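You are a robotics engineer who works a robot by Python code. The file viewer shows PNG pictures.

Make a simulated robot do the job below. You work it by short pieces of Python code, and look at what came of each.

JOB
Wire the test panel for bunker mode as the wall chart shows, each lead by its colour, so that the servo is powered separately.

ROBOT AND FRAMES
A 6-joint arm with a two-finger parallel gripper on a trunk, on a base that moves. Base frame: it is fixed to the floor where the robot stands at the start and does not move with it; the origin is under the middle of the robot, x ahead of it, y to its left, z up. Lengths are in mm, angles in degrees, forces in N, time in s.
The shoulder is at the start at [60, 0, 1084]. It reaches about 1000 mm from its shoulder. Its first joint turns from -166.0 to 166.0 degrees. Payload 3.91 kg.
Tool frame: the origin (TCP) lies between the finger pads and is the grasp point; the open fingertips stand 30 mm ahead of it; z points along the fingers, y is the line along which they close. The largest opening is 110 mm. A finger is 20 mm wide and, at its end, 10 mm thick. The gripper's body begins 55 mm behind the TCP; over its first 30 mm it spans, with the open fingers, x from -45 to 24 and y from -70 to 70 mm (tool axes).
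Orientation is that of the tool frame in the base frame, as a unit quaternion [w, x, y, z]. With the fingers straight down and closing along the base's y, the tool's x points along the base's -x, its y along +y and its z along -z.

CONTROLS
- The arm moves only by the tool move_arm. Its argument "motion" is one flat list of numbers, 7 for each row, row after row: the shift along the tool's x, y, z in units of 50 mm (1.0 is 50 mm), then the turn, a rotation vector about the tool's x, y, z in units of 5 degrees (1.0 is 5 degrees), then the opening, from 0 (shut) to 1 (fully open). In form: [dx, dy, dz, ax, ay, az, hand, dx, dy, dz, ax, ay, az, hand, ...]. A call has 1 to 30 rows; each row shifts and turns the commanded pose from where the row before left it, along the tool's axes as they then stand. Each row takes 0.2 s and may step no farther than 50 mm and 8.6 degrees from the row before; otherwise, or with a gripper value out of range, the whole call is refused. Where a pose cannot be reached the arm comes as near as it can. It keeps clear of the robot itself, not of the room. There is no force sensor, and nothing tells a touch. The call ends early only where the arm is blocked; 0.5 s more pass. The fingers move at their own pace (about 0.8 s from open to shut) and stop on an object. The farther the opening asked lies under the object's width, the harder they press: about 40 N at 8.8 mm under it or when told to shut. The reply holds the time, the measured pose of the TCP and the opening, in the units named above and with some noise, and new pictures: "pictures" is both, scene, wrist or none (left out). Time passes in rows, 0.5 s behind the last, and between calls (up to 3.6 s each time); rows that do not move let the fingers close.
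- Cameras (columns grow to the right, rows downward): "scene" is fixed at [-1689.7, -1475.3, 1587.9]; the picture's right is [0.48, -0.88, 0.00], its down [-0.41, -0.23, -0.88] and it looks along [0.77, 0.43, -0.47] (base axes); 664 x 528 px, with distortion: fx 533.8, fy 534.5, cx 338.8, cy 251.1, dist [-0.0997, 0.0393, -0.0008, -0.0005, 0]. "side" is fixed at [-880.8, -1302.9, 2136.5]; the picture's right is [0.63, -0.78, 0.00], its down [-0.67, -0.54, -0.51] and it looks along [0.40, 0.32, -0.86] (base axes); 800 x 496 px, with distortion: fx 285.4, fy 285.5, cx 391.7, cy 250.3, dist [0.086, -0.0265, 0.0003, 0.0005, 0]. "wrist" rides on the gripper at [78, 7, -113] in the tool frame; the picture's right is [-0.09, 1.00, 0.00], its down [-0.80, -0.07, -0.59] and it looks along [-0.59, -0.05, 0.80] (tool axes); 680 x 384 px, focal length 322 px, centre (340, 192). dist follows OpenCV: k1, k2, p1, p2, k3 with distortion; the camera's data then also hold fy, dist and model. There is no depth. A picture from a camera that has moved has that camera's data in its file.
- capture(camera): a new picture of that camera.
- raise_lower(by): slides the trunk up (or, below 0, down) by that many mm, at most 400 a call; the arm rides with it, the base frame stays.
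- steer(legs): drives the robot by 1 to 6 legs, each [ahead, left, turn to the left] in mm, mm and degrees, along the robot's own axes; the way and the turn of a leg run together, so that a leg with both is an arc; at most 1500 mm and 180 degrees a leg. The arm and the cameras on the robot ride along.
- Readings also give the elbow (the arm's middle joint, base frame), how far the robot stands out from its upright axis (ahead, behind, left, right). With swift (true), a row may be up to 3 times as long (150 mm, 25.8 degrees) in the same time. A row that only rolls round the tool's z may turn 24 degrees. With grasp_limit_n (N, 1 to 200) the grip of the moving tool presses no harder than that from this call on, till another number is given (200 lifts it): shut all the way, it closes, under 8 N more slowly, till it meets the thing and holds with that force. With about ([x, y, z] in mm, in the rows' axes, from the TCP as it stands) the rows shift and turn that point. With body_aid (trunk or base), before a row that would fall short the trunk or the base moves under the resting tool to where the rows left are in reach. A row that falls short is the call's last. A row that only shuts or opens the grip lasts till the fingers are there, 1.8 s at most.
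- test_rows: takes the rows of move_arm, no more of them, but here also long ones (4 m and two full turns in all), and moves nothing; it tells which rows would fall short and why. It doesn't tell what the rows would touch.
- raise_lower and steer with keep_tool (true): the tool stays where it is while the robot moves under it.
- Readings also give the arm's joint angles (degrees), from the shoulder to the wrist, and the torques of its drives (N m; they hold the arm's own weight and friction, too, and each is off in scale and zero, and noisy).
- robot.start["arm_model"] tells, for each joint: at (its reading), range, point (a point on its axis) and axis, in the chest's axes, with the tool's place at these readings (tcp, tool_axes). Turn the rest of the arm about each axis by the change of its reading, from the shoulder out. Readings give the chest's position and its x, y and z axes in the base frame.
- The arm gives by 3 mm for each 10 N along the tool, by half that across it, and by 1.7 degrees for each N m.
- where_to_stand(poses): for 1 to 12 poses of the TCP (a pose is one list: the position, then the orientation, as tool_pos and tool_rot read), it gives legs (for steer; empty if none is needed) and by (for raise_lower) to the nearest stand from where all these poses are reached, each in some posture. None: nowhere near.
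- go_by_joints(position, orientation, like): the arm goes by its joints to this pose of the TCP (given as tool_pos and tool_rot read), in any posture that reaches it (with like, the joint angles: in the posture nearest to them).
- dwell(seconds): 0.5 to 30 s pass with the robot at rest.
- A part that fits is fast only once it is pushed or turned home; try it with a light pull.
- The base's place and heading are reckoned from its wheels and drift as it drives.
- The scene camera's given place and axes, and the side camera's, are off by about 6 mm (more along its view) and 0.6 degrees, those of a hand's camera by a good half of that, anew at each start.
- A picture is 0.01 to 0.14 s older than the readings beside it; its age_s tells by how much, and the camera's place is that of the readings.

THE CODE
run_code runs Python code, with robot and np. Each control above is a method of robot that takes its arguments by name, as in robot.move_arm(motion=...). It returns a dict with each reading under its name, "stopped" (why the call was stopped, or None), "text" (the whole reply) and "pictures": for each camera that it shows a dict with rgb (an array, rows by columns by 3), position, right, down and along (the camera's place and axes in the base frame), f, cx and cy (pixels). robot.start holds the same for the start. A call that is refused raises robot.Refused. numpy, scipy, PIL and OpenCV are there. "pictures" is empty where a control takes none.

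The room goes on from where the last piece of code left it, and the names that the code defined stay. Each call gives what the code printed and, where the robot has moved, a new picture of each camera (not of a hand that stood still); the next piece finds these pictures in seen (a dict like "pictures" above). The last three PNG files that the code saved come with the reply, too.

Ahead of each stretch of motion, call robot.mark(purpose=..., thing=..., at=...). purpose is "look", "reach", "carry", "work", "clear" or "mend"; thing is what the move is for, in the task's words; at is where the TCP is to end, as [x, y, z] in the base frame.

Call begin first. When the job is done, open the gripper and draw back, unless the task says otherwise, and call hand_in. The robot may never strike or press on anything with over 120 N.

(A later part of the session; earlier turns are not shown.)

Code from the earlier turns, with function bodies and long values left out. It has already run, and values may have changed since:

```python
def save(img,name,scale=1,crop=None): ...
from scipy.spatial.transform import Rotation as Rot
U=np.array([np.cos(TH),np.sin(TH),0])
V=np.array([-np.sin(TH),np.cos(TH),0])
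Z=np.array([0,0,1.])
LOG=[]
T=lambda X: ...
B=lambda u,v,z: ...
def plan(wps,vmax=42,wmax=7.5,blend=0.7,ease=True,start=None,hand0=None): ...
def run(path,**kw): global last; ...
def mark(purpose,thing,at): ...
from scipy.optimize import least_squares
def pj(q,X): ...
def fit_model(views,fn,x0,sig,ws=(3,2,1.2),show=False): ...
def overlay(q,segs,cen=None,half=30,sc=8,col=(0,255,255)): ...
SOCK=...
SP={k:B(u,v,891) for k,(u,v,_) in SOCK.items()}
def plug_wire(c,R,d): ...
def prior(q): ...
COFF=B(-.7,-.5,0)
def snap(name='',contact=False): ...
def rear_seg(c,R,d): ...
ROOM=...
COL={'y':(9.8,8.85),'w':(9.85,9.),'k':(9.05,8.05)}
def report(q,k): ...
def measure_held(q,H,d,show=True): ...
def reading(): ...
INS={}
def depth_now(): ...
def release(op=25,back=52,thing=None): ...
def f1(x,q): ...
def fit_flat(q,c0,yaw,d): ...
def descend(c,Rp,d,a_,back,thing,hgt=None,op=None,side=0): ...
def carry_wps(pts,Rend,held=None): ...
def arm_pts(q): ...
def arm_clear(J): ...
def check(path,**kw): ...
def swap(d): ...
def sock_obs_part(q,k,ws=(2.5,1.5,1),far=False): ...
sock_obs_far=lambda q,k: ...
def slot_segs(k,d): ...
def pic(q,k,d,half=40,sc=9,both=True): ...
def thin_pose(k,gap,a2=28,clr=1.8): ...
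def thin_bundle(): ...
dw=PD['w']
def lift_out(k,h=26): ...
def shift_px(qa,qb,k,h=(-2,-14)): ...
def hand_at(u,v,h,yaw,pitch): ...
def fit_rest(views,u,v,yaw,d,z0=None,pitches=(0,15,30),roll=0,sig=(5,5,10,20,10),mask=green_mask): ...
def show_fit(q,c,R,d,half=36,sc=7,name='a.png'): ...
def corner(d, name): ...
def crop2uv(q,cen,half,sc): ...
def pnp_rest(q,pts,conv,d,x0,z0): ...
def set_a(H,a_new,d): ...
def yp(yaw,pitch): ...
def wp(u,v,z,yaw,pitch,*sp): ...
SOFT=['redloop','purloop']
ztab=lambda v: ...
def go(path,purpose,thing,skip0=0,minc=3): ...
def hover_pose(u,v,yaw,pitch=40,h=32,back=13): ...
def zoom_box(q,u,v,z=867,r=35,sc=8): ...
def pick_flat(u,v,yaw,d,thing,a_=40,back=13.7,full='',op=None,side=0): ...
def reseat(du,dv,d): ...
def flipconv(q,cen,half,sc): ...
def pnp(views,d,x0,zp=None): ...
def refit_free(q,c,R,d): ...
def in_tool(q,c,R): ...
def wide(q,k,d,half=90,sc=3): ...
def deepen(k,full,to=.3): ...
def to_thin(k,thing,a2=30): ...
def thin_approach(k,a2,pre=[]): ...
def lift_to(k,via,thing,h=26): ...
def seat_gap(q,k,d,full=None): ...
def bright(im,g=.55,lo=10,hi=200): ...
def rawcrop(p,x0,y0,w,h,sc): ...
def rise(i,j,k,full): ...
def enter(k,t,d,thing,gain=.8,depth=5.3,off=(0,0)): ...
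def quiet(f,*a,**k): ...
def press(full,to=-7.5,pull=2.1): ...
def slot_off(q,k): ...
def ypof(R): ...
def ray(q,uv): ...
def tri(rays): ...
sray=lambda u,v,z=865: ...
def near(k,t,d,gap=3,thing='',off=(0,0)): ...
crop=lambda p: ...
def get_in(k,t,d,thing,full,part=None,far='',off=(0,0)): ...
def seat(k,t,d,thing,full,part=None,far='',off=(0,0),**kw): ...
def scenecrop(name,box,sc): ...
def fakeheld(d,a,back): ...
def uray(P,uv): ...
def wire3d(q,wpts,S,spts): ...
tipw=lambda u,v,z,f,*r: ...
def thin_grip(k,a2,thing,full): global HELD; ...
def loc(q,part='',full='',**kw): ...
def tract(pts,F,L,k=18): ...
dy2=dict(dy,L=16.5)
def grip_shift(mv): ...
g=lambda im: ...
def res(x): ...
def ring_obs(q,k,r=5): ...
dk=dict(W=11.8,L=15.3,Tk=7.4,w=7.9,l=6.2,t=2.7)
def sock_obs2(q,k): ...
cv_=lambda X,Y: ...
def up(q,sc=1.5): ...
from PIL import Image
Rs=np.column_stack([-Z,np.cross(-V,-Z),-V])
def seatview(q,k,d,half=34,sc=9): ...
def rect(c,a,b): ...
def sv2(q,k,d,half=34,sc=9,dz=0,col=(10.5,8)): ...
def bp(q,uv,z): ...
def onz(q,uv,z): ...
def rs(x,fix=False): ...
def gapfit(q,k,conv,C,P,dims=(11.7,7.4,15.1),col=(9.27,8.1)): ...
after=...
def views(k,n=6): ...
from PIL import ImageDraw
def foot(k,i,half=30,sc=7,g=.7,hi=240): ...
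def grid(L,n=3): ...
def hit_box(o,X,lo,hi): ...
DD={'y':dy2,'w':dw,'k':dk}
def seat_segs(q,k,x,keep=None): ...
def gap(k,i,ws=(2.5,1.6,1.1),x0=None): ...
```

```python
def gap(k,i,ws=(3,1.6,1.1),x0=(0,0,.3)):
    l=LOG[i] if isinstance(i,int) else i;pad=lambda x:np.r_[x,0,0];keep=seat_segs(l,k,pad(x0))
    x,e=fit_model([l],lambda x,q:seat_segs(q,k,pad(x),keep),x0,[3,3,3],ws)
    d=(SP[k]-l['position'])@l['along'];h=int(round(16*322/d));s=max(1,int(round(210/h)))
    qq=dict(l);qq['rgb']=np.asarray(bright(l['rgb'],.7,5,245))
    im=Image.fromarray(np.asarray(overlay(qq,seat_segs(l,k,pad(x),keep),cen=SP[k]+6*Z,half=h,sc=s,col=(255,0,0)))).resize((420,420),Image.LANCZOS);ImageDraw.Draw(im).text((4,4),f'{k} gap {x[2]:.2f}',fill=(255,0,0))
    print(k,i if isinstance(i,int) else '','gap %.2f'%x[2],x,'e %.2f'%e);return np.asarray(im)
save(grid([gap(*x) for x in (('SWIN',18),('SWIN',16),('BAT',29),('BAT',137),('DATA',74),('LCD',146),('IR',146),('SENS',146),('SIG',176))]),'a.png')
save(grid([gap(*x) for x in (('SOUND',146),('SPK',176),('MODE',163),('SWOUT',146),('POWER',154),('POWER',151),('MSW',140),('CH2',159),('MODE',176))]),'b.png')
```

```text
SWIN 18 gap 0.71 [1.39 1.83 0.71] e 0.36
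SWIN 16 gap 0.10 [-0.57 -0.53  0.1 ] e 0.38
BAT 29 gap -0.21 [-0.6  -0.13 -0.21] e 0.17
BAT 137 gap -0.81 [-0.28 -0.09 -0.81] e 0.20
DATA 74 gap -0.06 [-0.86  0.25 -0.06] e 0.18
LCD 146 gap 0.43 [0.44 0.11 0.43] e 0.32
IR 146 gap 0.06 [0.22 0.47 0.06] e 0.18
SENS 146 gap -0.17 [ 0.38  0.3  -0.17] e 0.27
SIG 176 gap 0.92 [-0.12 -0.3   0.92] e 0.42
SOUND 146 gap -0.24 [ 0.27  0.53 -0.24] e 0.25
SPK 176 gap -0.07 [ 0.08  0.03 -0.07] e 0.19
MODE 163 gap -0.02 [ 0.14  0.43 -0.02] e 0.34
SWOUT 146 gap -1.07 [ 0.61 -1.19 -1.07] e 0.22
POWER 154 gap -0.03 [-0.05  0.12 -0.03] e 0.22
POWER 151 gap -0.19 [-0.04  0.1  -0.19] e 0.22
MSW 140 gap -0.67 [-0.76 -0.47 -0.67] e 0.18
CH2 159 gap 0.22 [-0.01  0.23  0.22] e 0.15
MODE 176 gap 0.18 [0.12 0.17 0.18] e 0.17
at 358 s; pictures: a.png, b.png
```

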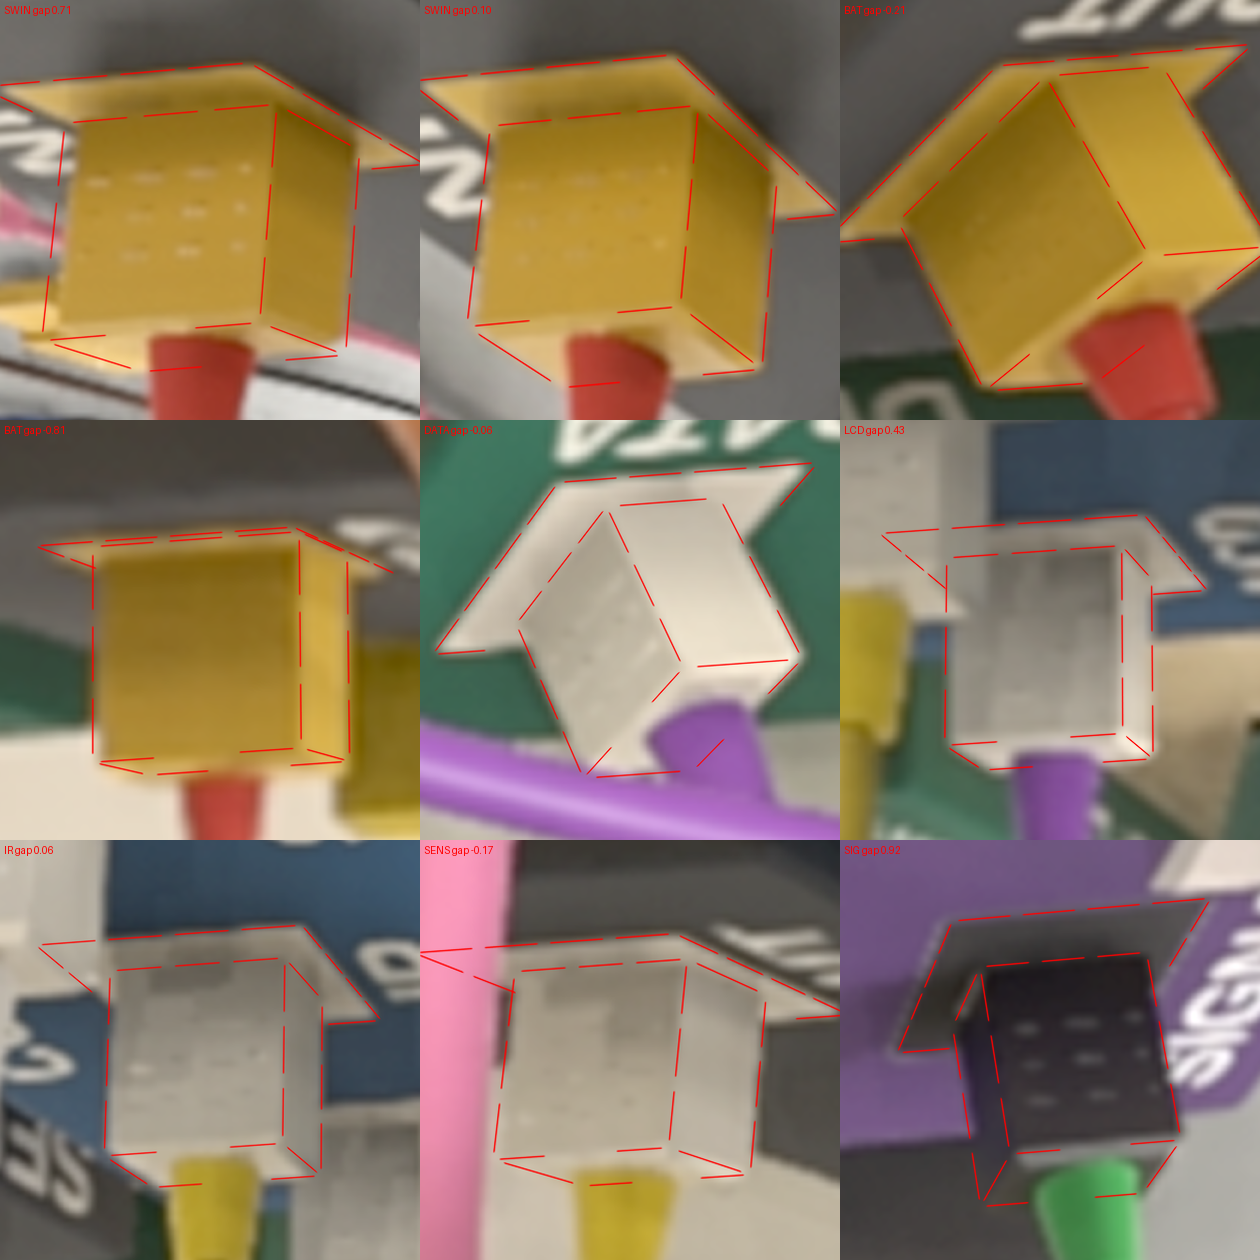

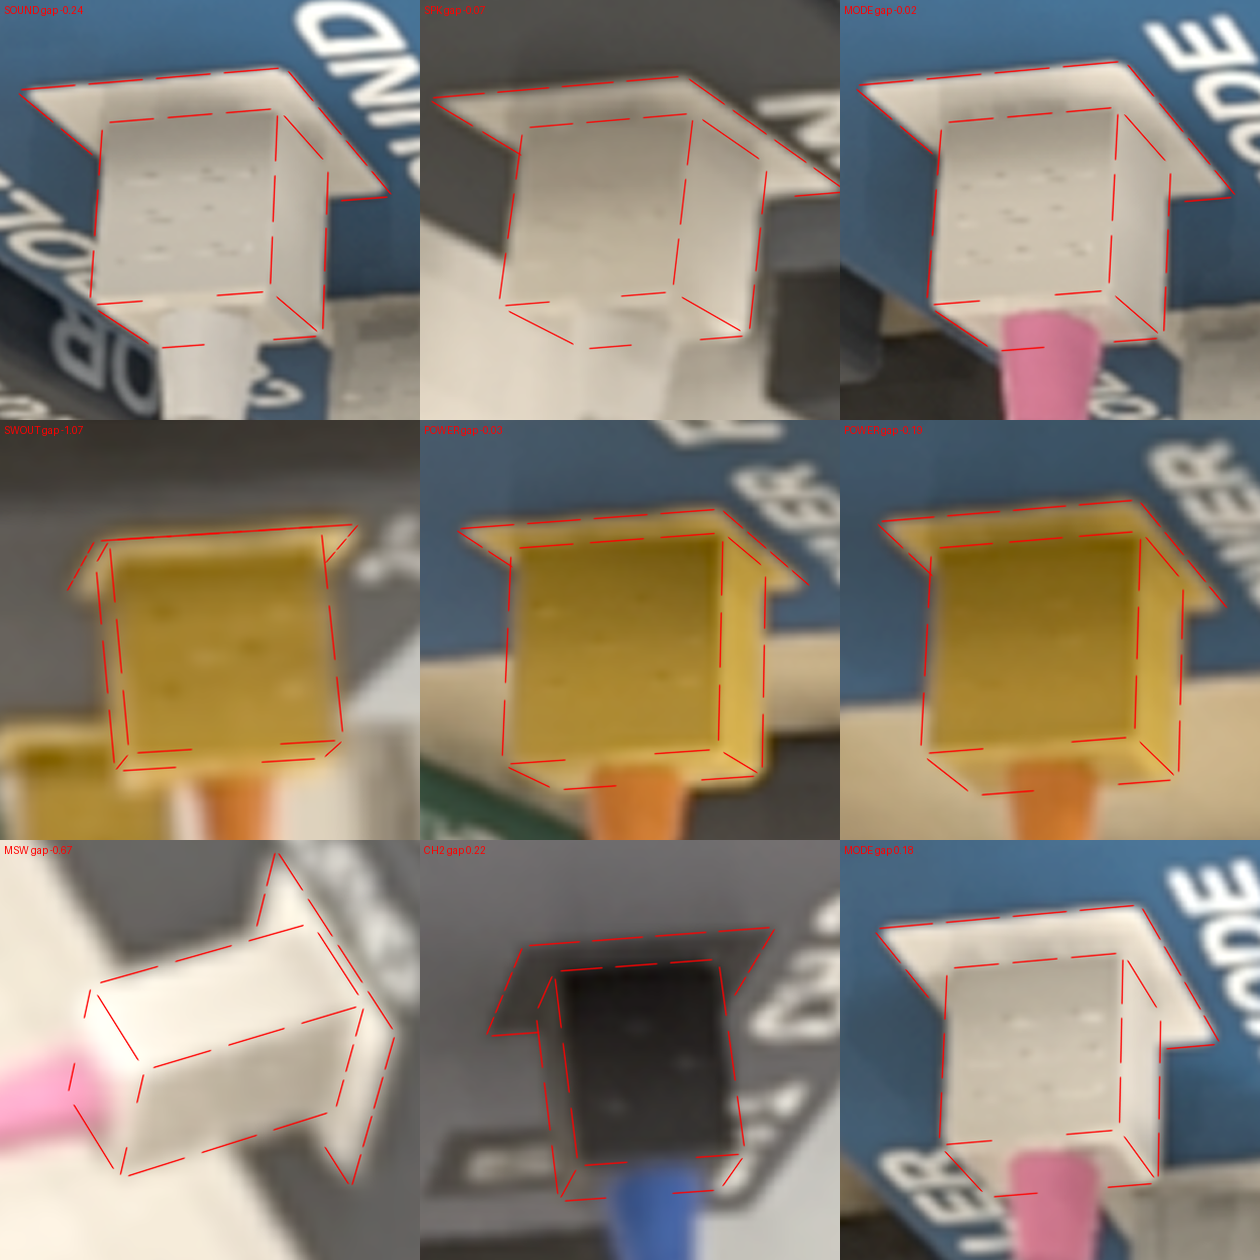

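```python
def big(k,i,half,sc,g=.7,hi=240,dz=5):
    l=LOG[i] if isinstance(i,int) else i;qq=dict(l);qq['rgb']=np.asarray(bright(l['rgb'],g,5,hi));return overlay(qq,[],cen=SP[k]+dz*Z,half=half,sc=sc)
save(np.vstack([np.hstack([big('SWIN',19,50,7),big('SWIN',16,50,7)]),np.hstack([big('SWIN',39,35,10),big('BAT',138,35,10)])]),'a.png')
print(views('LCD',20));print(views('SWIN',20));print(views('SWOUT',20))
save(grid([gap(*x) for x in (('LCD',101),('LCD',151),('LCD',154),('LCD',143),('LCD',144),('SWIN',39),('SWIN',17),('SWIN',19),('SWOUT',143))]),'b.png')
```

```text
[(106, 74), (107, 72), (107, 73), (107, 75), (107, 76), (162, 101), (162, 115), (162, 116), (163, 100), (164, 67), (164, 68), (173, 153), (173, 154), (173, 155), (174, 146), (174, 147), (175, 145), (176, 144), (176, 152), (178, 114)]
[(120, 18), (120, 19), (123, 17), (128, 16), (191, 39), (349, 48), (350, 46), (350, 47), (351, 27), (352, 25), (352, 26), (353, 24), (355, 147), (356, 45), (356, 146), (357, 144), (357, 145), (359, 23), (361, 143), (386, 56)]
[(275, 146), (275, 147), (276, 144), (276, 145), (281, 143), (308, 164), (309, 163), (310, 161), (310, 162), (311, 160), (314, 159), (342, 180), (345, 177), (347, 178), (347, 179), (351, 176)]
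LCD 101 gap 0.27 [-0.05  0.02  0.27] e 0.18
LCD 151 gap 0.42 [ 0.13 -0.08  0.42] e 0.23
LCD 154 gap 0.44 [ 0.09 -0.06  0.44] e 0.20
LCD 143 gap 0.30 [ 0.28 -0.03  0.3 ] e 0.26
LCD 144 gap 0.40 [0.28 0.1  0.4 ] e 0.30
SWIN 39 gap 0.09 [ 0.08 -0.01  0.09] e 0.23
SWIN 17 gap 0.64 [0.11 0.4  0.64] e 0.39
SWIN 19 gap 0.86 [ 0.17 -0.01  0.86] e 0.40
SWOUT 143 gap 0.29 [ 0.35 -0.4   0.29] e 0.14
at 358 s; pictures: a.png, b.png
```

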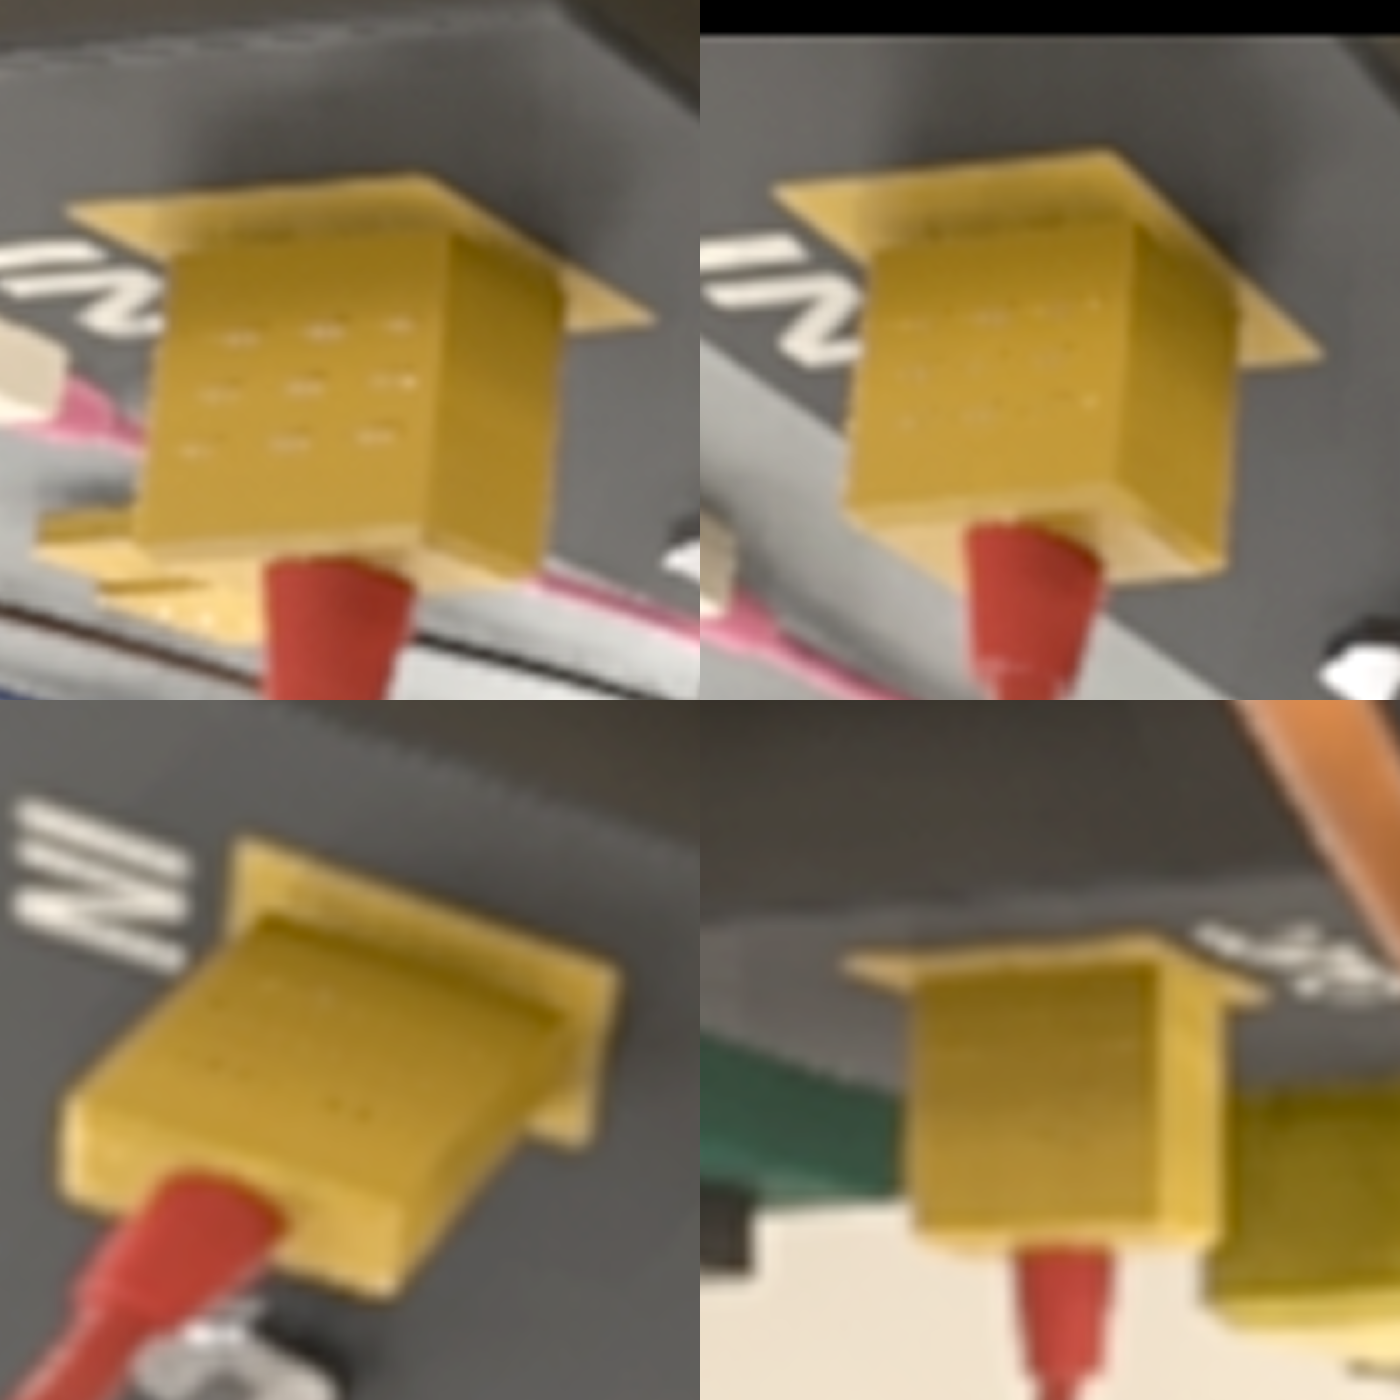

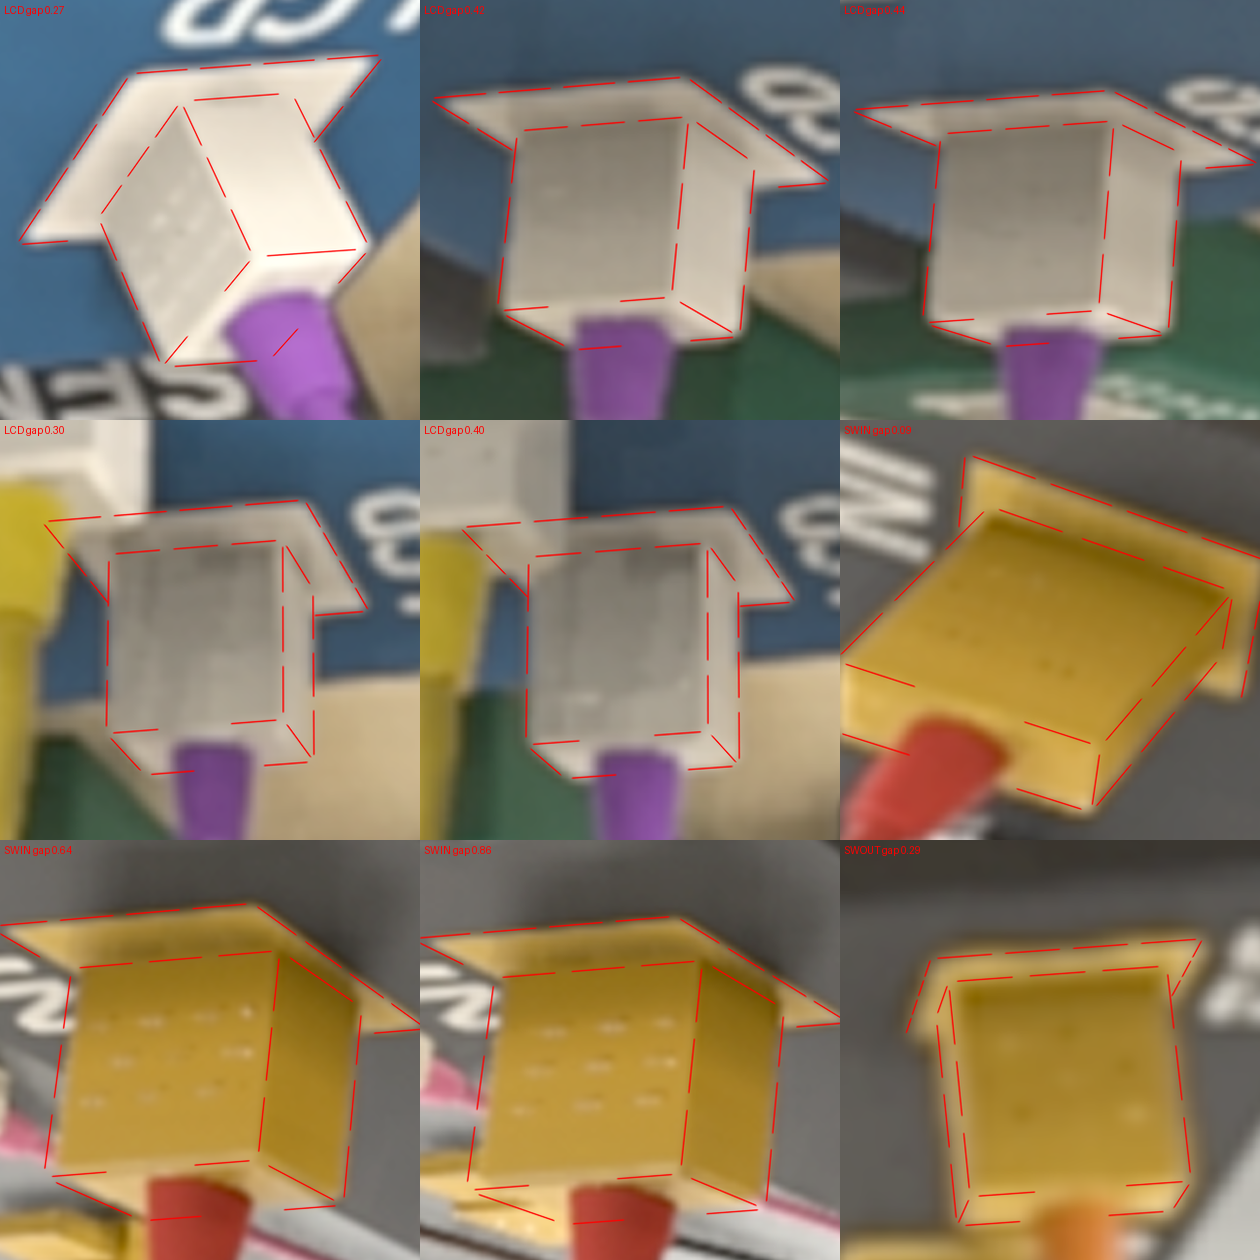

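```python
import itertools
def mv_gap(k,VWS,dims0,col0,sd=(1,1,1)):
    Ps=list(itertools.product((1,-1),(1,-1),(0,1)));Cs=list(itertools.product((1,-1),(1,-1)))
    def model(x,n):
        s=SP[k]+x[8+2*n]*U+x[9+2*n]*V;Rr=Rot.from_rotvec(x[6]*U+x[7]*V,degrees=True).as_matrix()
        return np.array([s+x[0]*Z+Rr@(j[0]*x[1]/2*U+j[1]*x[2]/2*V+j[2]*x[3]*Z) for j in Ps]),np.array([s+j[0]*x[4]*U+j[1]*x[5]*V for j in Cs])
    x0=np.r_[0,dims0,col0,0,0,np.zeros(2*len(VWS))];A=[]
    for n,(l,cv_,C,P) in enumerate(VWS):
        mp,mc=model(x0,n);C=np.array([cv_(*c) for c in C]);P=np.array([cv_(*c) for c in P])
        ic=[np.linalg.norm(pj(l,mc)-c,axis=1).argmin() for c in C];sh=(C-pj(l,mc)[ic]).mean(0)
        ip=[np.linalg.norm(pj(l,mp)+sh-c,axis=1).argmin() for c in P];A.append((l,C,P,ic,ip))
    def rs(x):
        r=[]
        for n,(l,C,P,ic,ip) in enumerate(A):
            mp,mc=model(x,n);r+=[(pj(l,mc)[ic]-C).ravel()/.5,(pj(l,mp)[ip]-P).ravel()/.5]
        return np.concatenate(r+[(x[1:4]-x0[1:4])/np.array(sd),(x[4:6]-x0[4:6])/.5,x[6:8]/2])
    o=least_squares(rs,x0);print(k,'gap %.2f +- %.2f'%(o.x[0],np.sqrt(np.linalg.inv(o.jac.T@o.jac)[0,0])),o.x[1:8],'res',np.abs(o.fun).max().round(1)/2)
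cv_=lambda k,i,h,s:crop2uv(LOG[i],SP[k]+5*Z,h,s)
mv_gap('SWIN',[(LOG[19],cv_('SWIN',19,50,7),[(66,211),(424,173),(657,320)],[(176,256),(449,230),(566,288),(134,550),(420,540),(540,578)]),
 (LOG[16],cv_('SWIN',16,50,7),[(72,190),(410,149),(626,354)],[(174,250),(434,222),(540,312),(143,510),(413,484),(526,568)]),
 (LOG[39],cv_('SWIN',39,35,10),[(238,136),(623,272),(586,448)],[(265,215),(566,318),(65,400),(404,505),(392,600),(62,492)])],(15.4,8.2,16.5),(9.8,8.85))
save(np.vstack([np.hstack([big('BAT',29,50,7),big('BAT',138,35,10)]),np.hstack([big('POWER',154,35,10),big('POWER',151,35,10)])]),'a.png')
```

```text
SWIN gap 0.49 +- 0.12 [15.19  7.95 16.28  9.5   8.32  0.12 -0.04] res 1.35
at 358 s; pictures: a.png
```

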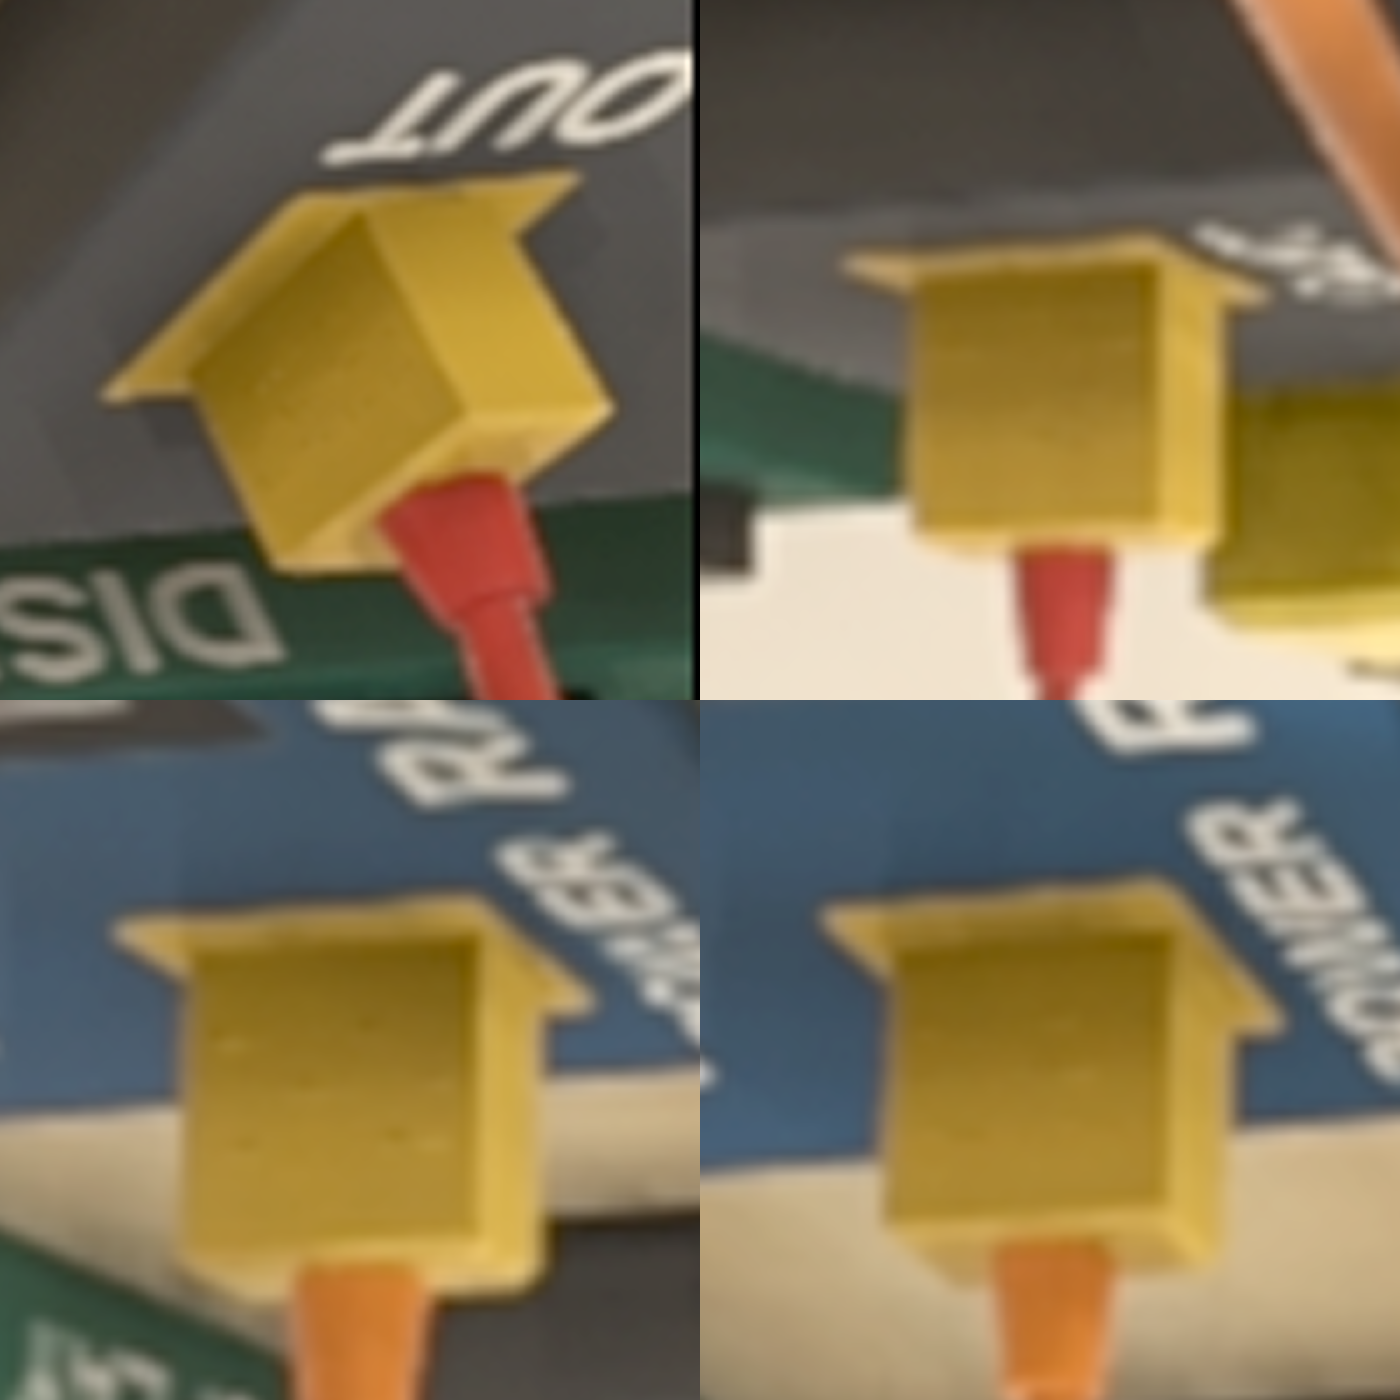

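```python
dm=(15.2,8,16.3);cl=(9.5,8.35)
mv_gap('BAT',[(LOG[29],cv_('BAT',29,50,7),[(100,400),(302,196),(584,171)],[(187,378),(361,208),(467,412),(616,407),(275,574)]),
 (LOG[138],cv_('BAT',138,35,10),[(138,262),(452,235),(576,298)],[(215,283),(460,262),(213,530),(458,518),(522,545)])],dm,cl,(.2,.2,.2))
mv_gap('POWER',[(LOG[154],cv_('POWER',154,35,10),[(108,225),(478,195),(600,307)],[(192,255),(478,232),(180,552),(476,530),(545,588)]),
 (LOG[151],cv_('POWER',151,35,10),[(118,208),(460,177),(590,328)],[(195,255),(472,230),(184,525),(468,502),(528,568),(255,588)])],dm,cl,(.2,.2,.2))
```

```text
BAT gap 0.34 +- 0.18 [15.57  8.1  16.13  9.56  8.48  1.91 -0.64] res 0.95
POWER gap 0.32 +- 0.19 [15.26  8.13 16.23  9.33  8.81  1.42 -0.99] res 1.3
at 358 s; pictures: none, as the robot has not moved
```

```python
print(INS,COFF,T(COFF))
ROOM['grnloop']=(550,626,-250,-205,800,1000);SOFT.append('grnloop')
Rg=LOG[171]['cR'];H0=np.array([1.62,0,37.8]);ph=SP['SIG']+1.3*Z-Rg@H0;pc=ph+1.1*U+1.3*V+.4*Z
print(T(ph),np.degrees(np.arccos(-Rg[2,2])))
a0=INS['pc']+INS['home']*Z;Rr=INS['Rc'];w1=a0-50*Rr[:,2]
wps=[(w1,Rr,None,.8),(B(598,-287,967),Rg,None),(pc-42*Rg[:,2],Rg,None,.8),(pc-14*Rg[:,2],Rg,None,.6),(pc,Rg,None,.4)]
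path=plan(wps,vmax=25,wmax=8,blend=.4,start=(a0,Rr),hand0=24/110);check(path,skip=SOFT)
for p_,R_,h_ in path: print(T(p_).round(0),T(p_+R_@np.array([-10,0,30])).round(0))
```

```text
{'k': 'SERVO', 'pc': array([ 550.78, -368.8 ,  922.22]), 'Rc': array([[-0.17, -0.97,  0.15],
       [-0.74,  0.23,  0.63],
       [-0.65, -0.  , -0.76]]), 'a': array([ 549.45, -370.02,  921.74]), 'bias': array([-0.43,  0.28,  0.25]), 'd': {'W': 12.0, 'L': 15.3, 'Tk': 7.4, 'w': 7.9, 'l': 6.2, 't': 2.7}, 'thing': 'green lead', 'home': np.float64(-0.38731561545217796), 'gap': np.float64(2.9319169618104297), 'zoff': np.float64(0.47698022217192604)} [-0.8  -0.33  0.  ] [-0.7 -0.5  0. ]
[ 555.9  -264.6   924.51] 36.26781392602404
10 rows; nan 0 end q [  16.   49.   85.   39.   64. -129.] margin [146.  65.  67. 122.  42.  43.] forearm: wall 64, above 1015 38
  clear [(2.8, 'finger', 'servo', 9), (7.6, 'finger', 'svbody', 8), (9.2, 'finger', 'horn', 8), (10.3, 'finger', 'ctrl', 0)]
[ 620. -243.  932.] [ 620. -216.  915.]
[ 620. -255.  947.] [ 620. -228.  930.]
[ 617. -268.  959.] [ 617. -242.  943.]
[ 601. -283.  965.] [ 601. -257.  947.]
[ 582. -287.  964.] [ 582. -262.  946.]
[ 564. -288.  960.] [ 564. -262.  941.]
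[ 557. -282.  951.] [ 557. -256.  932.]
[ 557. -274.  939.] [ 557. -248.  921.]
[ 557. -267.  930.] [ 557. -241.  912.]
[ 557. -263.  925.] [ 557. -237.  907.]
at 358 s; pictures: none, as the robot has not moved
```

```python
w1,Rr=release(24,50)
path=plan(wps,vmax=25,wmax=8,blend=.4)
mark('mend','green lead',ph);run(path)
q=snap('SIG regrip');save(up(q,2),'a.png')
```

```text
t 358.6 at [ 618.41 -235.67  921.7 ] err [-1.63 -1.3  -0.13] deg 0.40 open 23.9 stopped None q [  12.4   54.1   74.5   42.4   68.2 -125.2] chestz 1085.2
t 361.0 at [ 555.64 -264.65  923.5 ] err [-1.36 -1.35 -1.41] deg 0.36 open 24.0 stopped None q [  15.9   49.    84.9   39.3   63.6 -129.9] chestz 1085.5
at 361 s; pictures: scene, wrist, side, a.png
```

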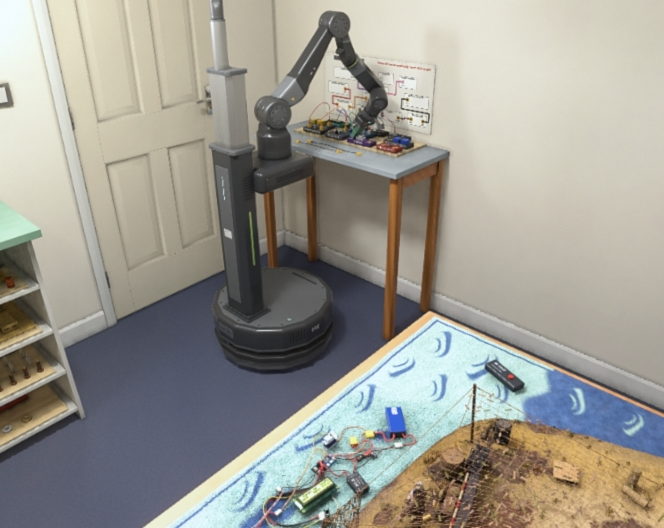

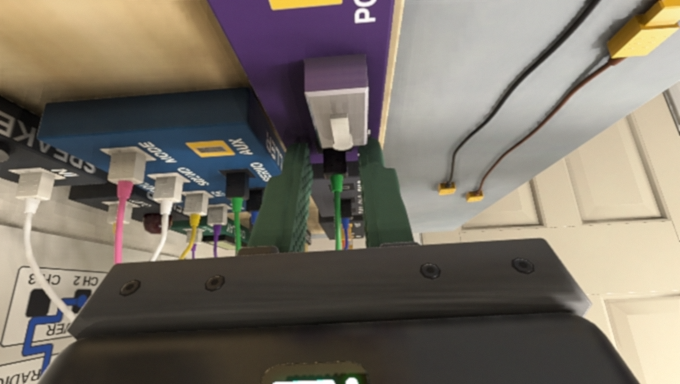

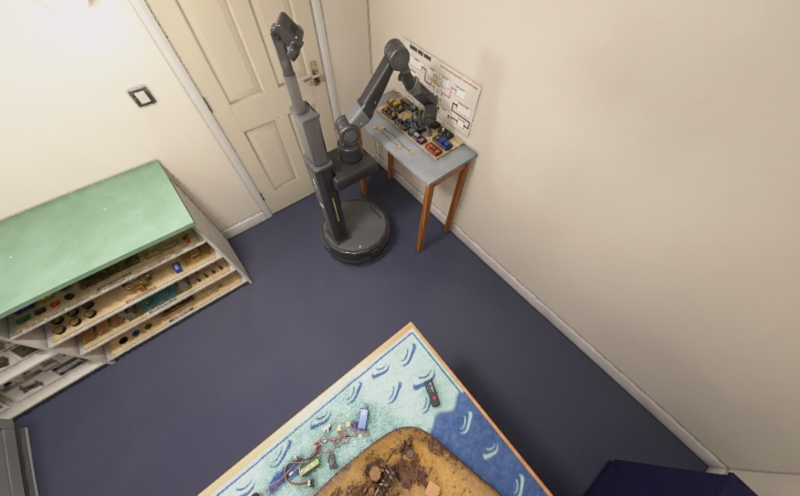

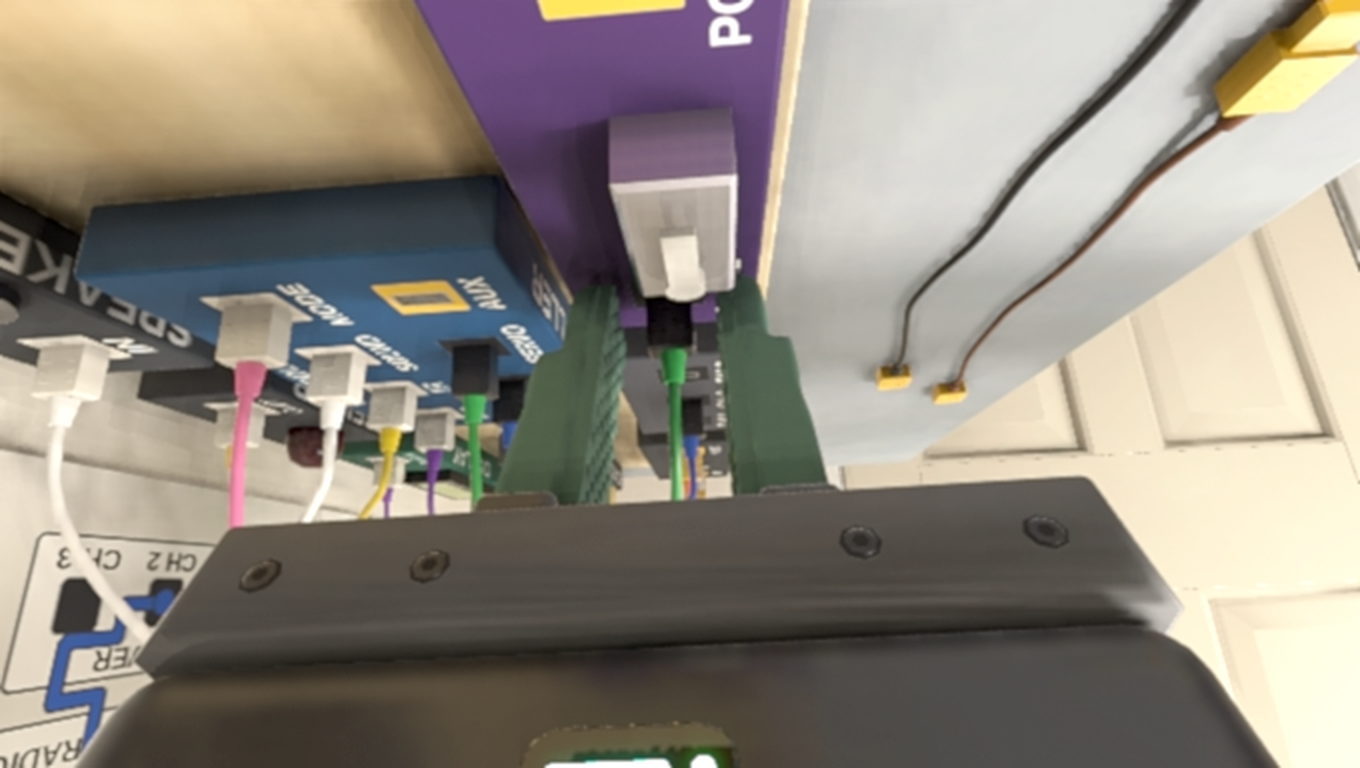

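```python
loc(q,full='AUX MODE/p SPK/p',far='SPOW')
print(T(q['hp']),T(q['cp']-q['hp']))
x,e=fit_model([q],lambda y,q:rear_seg(SP['SIG']+y[0]*Z+y[1]*U,Rs,dk),[1,0],[5,.1],(3,1.5,1));print('SIG rear',x,e)
for i in (171,172):
    x,e=fit_model([LOG[i]],lambda y,q:rear_seg(SP['SIG']+y[0]*Z+y[1]*U,Rs,dk),[1,0],[5,.1],(3,1.5,1));print(i,'SIG rear',x,e)
save(grid([gap('SERVO',q),gap('MODE',q),gap('SOUND',q)]),'a.png')
save(np.hstack([big('SERVO',q,24,14,.5,170),big('SIG',q,24,14,.5,170,8)]),'b.png')
```

```text
loc res {'AUX': [-2.0, 0.1], 'MODE': [0.6, -0.2], 'SPK': [-0.0, 0.1], 'SPOW': [0.0, -0.0]} shift [ 0.9   0.02 -0.19]
!!! poor fit
[ 556.76 -264.2   923.49] [0.24 0.9  1.42]
SIG rear [1.81 0.  ] 0.17613868453385972
171 SIG rear [ 0.8 -0. ] 0.21382560189390798
172 SIG rear [ 1.39 -0.  ] 0.27538334428183153
SERVO  gap -1.66 [ 0.57  0.11 -1.66] e 0.16
MODE  gap 0.04 [0.38 0.14 0.04] e 0.20
SOUND  gap 0.15 [ 0.3  -0.27  0.15] e 0.14
at 361 s; pictures: a.png, b.png
```

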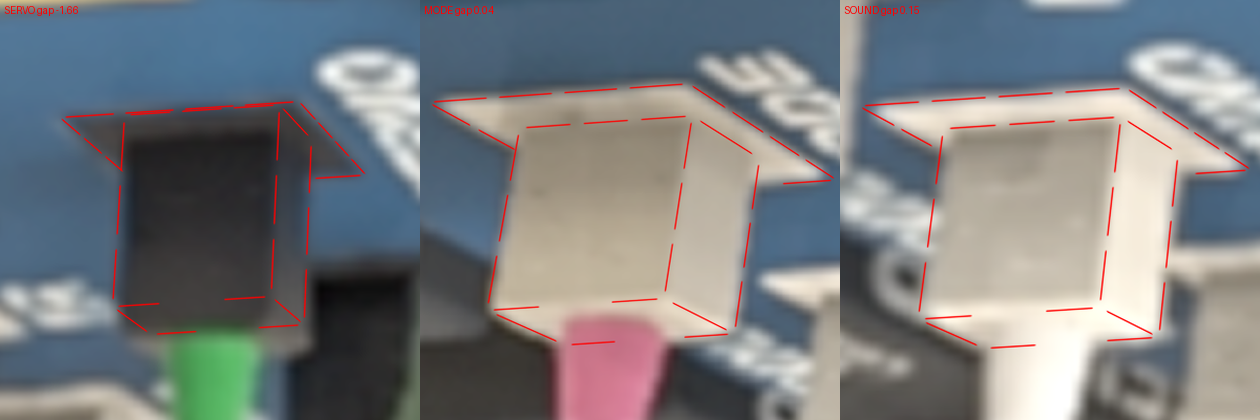

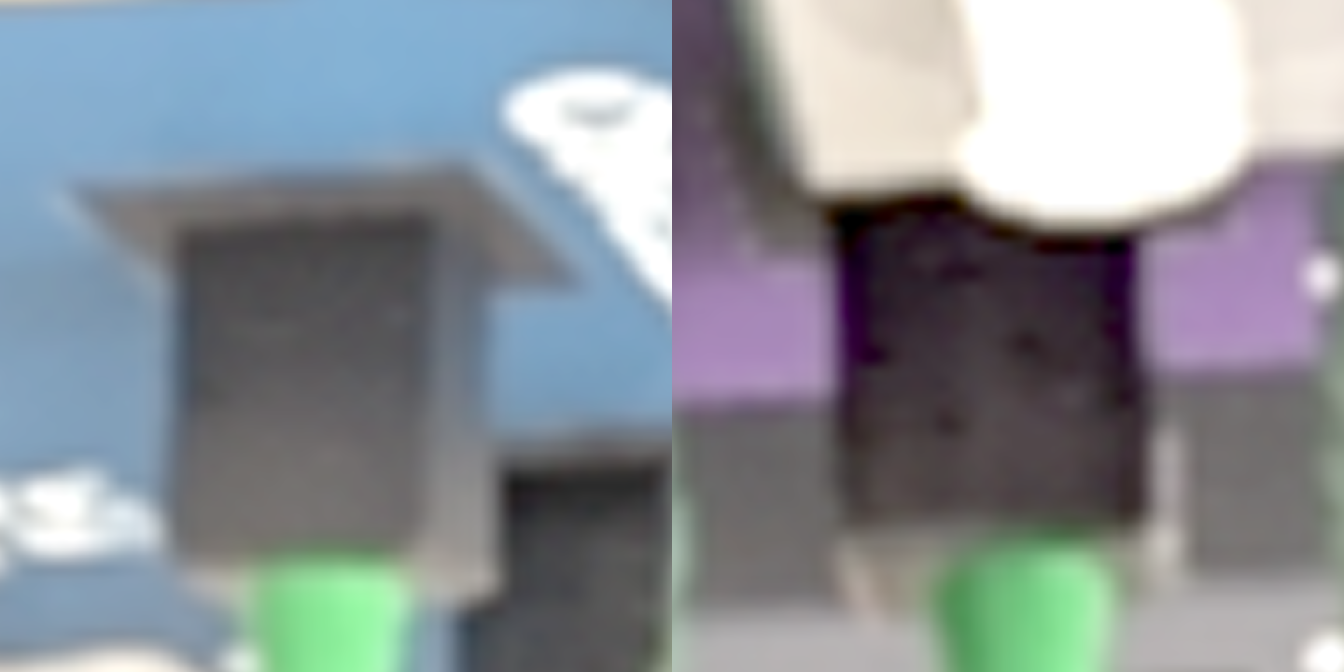

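```python
loc(q,full='MODE/p SPK/p SOUND/p',far='SPOW')
print(T(q['hp']),T(q['cp']-q['hp']))
gapfit(q,'SERVO',crop2uv(q,SP['SERVO']+5*Z,24,14),{(1,-1):(62,190),(-1,-1):(468,160),(-1,1):(582,286)},{(1,-1,0):(178,232),(-1,-1,0):(432,212),(1,-1,1):(168,560),(-1,-1,1):(425,540),(-1,1,1):(500,590)})
x,e=fit_model([q],lambda y,q:rear_seg(SP['SIG']+y[0]*Z+y[1]*U,Rs,dk),[1,0],[5,.1],(3,1.5,1));print('SIG rear',x,e)
save(np.hstack([overlay(q,plug_wire(SP['SIG']+x[0]*Z,Rs,dk),cen=SP['SIG']+8*Z,half=30,sc=10),overlay(q,rect(SP['AUX'],9.8,8.85),cen=SP['AUX'],half=30,sc=10),overlay(q,plug_wire(SP['RADIO'],Rs,dk),cen=SP['RADIO'],half=20,sc=15)]),'a.png')
```

```text
loc res {'MODE': [0.3, -0.2], 'SPK': [-0.4, 0.1], 'SOUND': [0.3, 0.1], 'SPOW': [-0.1, 0.0]} shift [ 0.81  0.08 -0.24]
[ 556.67 -264.14  923.44] [0.33 0.84 1.47]
SERVO gap 0.40 [-0.22  0.1   0.4  -0.5  -1.44 -0.01  1.24  0.02] 1.7
SIG rear [1.79 0.  ] 0.206083393747418
at 361 s; pictures: a.png
```

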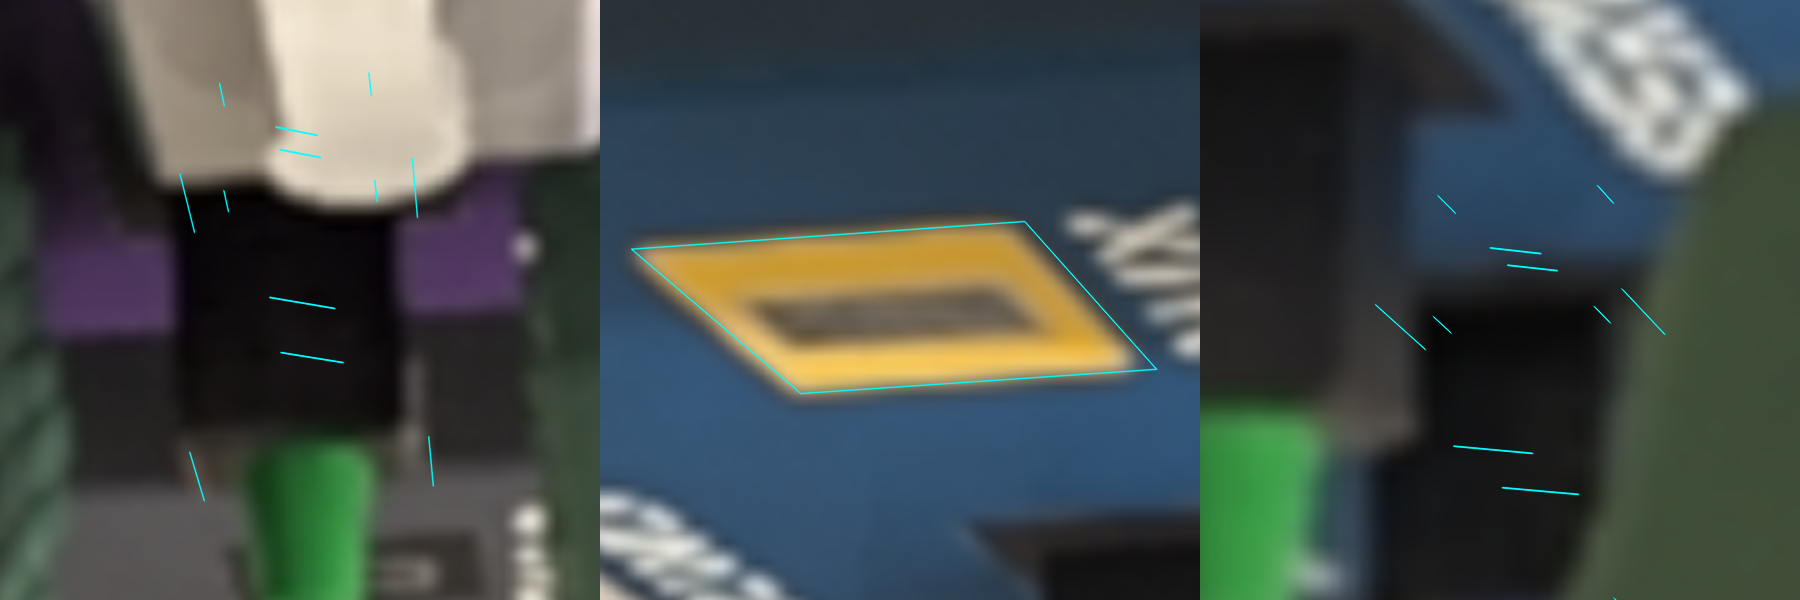

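```python
import linecache,re
srcs={k:v[2] for k,v in linecache.cache.items() if k.startswith('code') and len(v)>2}
print(len(srcs))
for nm in 'rect gap views grid big foot up bp onz rs seatview sv2 gapfit hit_box seat_segs mv_gap after DD cv_ Rs'.split():
    hits=[k for k,L in srcs.items() if any(re.match(r'\s*def %s\(|%s\s*=\s*lambda'%(nm,nm),l) and not l.startswith(' ') for l in L)]
    print(nm,hits)
import types
used={}
for k,f in list(globals().items()):
    if isinstance(f,types.FunctionType):
        def names(co):
            s=set(co.co_names)
            for c in co.co_consts:
                if isinstance(c,types.CodeType): s|=names(c)
            return s
        for n_ in names(f.__code__)&set('rect gap views grid big foot up bp onz rs P cen H H2 Rs DD after dm cl conv'.split()): used.setdefault(n_,[]).append(k)
print(used)
```

```text
225
rect ['code14', 'code202']
gap ['code215', 'code216']
views ['code212']
grid ['code10', 'code213']
big ['code217']
foot ['code213']
up ['code198']
bp ['code204']
onz ['code2', 'code205']
rs ['code205']
seatview ['code200']
sv2 ['code202']
gapfit ['code207']
hit_box ['code215']
seat_segs ['code215']
mv_gap ['code218']
after []
DD []
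cv_ ['code112', 'code173', 'code218']
Rs []
{'P': ['rs'], 'conv': ['rs'], 'rect': ['sock_obs', 'plug_wire', 'top_obs', 'f1', 'sock_segs', 'add_socks', 'fit_flat', 'slot_segs', 'refit_free', 'slot_off', '_so2', 'sv2'], 'grid': ['sideview', 'zoom_box'], 'Rs': ['seatview', 'sv2'], 'after': ['views'], 'DD': ['seat_segs']}
at 361 s; pictures: none, as the robot has not moved
```

```python
import ast
mosaic=grid
def restore(code,nm):
    src=''.join(srcs[code]);t=ast.parse(src)
    for n in t.body:
        if isinstance(n,ast.FunctionDef) and n.name==nm or isinstance(n,ast.Assign) and getattr(n.targets[0],'id','')==nm:
            s=ast.get_source_segment(src,n);print(s);exec(s,globals())
restore('code14','rect');restore('code10','grid')
for l in (LOG[178],LOG[179],LOG[180]):
    l['hp'],l['hR']=prior(l)[:2] if False else (l['hp'],l['hR'])
    loc(l,full='AUX CH3 MODE/p');report(l,'SERVO')
loc(q,full='AUX MODE/p SPK/p',far='SPOW')
print(T(q['hp']),T(q['cp']-q['hp']))
x,e=fit_model([q],lambda y,q:rear_seg(SP['SIG']+y[0]*Z+y[1]*U,Rs,dk),[1,0],[5,.1],(3,1.5,1));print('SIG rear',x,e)
save(np.hstack([overlay(q,plug_wire(SP['SIG']+x[0]*Z,Rs,dk),cen=SP['SIG']+8*Z,half=30,sc=10),overlay(q,plug_wire(SP['SERVO'],Rs,dk),cen=SP['SERVO']+8*Z,half=30,sc=10),overlay(q,plug_wire(SP['RADIO'],Rs,dk),cen=SP['RADIO']+8*Z,half=20,sc=15)]),'a.png')
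```

```text
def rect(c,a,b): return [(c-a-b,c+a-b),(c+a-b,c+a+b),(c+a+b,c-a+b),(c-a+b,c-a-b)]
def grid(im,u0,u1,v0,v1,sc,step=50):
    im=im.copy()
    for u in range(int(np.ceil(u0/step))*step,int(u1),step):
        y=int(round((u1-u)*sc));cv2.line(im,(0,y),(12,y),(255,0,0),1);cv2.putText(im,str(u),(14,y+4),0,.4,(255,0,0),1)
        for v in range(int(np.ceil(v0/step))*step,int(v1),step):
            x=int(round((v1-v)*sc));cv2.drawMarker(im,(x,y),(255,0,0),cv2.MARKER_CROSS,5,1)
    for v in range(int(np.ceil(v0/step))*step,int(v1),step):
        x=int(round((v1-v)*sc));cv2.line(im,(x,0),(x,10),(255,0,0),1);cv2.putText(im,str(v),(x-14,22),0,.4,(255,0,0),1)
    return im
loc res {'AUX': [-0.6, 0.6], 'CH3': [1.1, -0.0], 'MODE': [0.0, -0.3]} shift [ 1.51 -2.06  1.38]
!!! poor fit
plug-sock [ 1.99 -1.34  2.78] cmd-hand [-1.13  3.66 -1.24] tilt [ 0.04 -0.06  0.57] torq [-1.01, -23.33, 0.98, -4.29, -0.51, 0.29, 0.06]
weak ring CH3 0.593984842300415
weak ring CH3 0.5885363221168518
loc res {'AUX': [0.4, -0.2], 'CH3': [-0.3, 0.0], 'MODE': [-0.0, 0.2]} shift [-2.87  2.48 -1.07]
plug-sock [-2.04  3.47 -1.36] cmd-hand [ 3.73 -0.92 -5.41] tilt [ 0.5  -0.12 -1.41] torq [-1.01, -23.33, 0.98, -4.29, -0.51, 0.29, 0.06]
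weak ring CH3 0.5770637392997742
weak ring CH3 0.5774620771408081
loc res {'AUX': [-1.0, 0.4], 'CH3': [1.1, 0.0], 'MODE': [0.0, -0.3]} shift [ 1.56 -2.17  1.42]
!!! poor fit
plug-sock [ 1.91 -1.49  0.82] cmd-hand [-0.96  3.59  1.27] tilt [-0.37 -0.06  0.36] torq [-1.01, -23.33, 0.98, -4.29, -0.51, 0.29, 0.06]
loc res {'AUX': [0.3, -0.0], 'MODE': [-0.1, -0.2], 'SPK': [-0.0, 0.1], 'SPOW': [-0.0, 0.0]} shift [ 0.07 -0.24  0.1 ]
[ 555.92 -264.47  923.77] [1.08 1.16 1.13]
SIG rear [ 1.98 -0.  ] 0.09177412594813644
at 361 s; pictures: a.png
```

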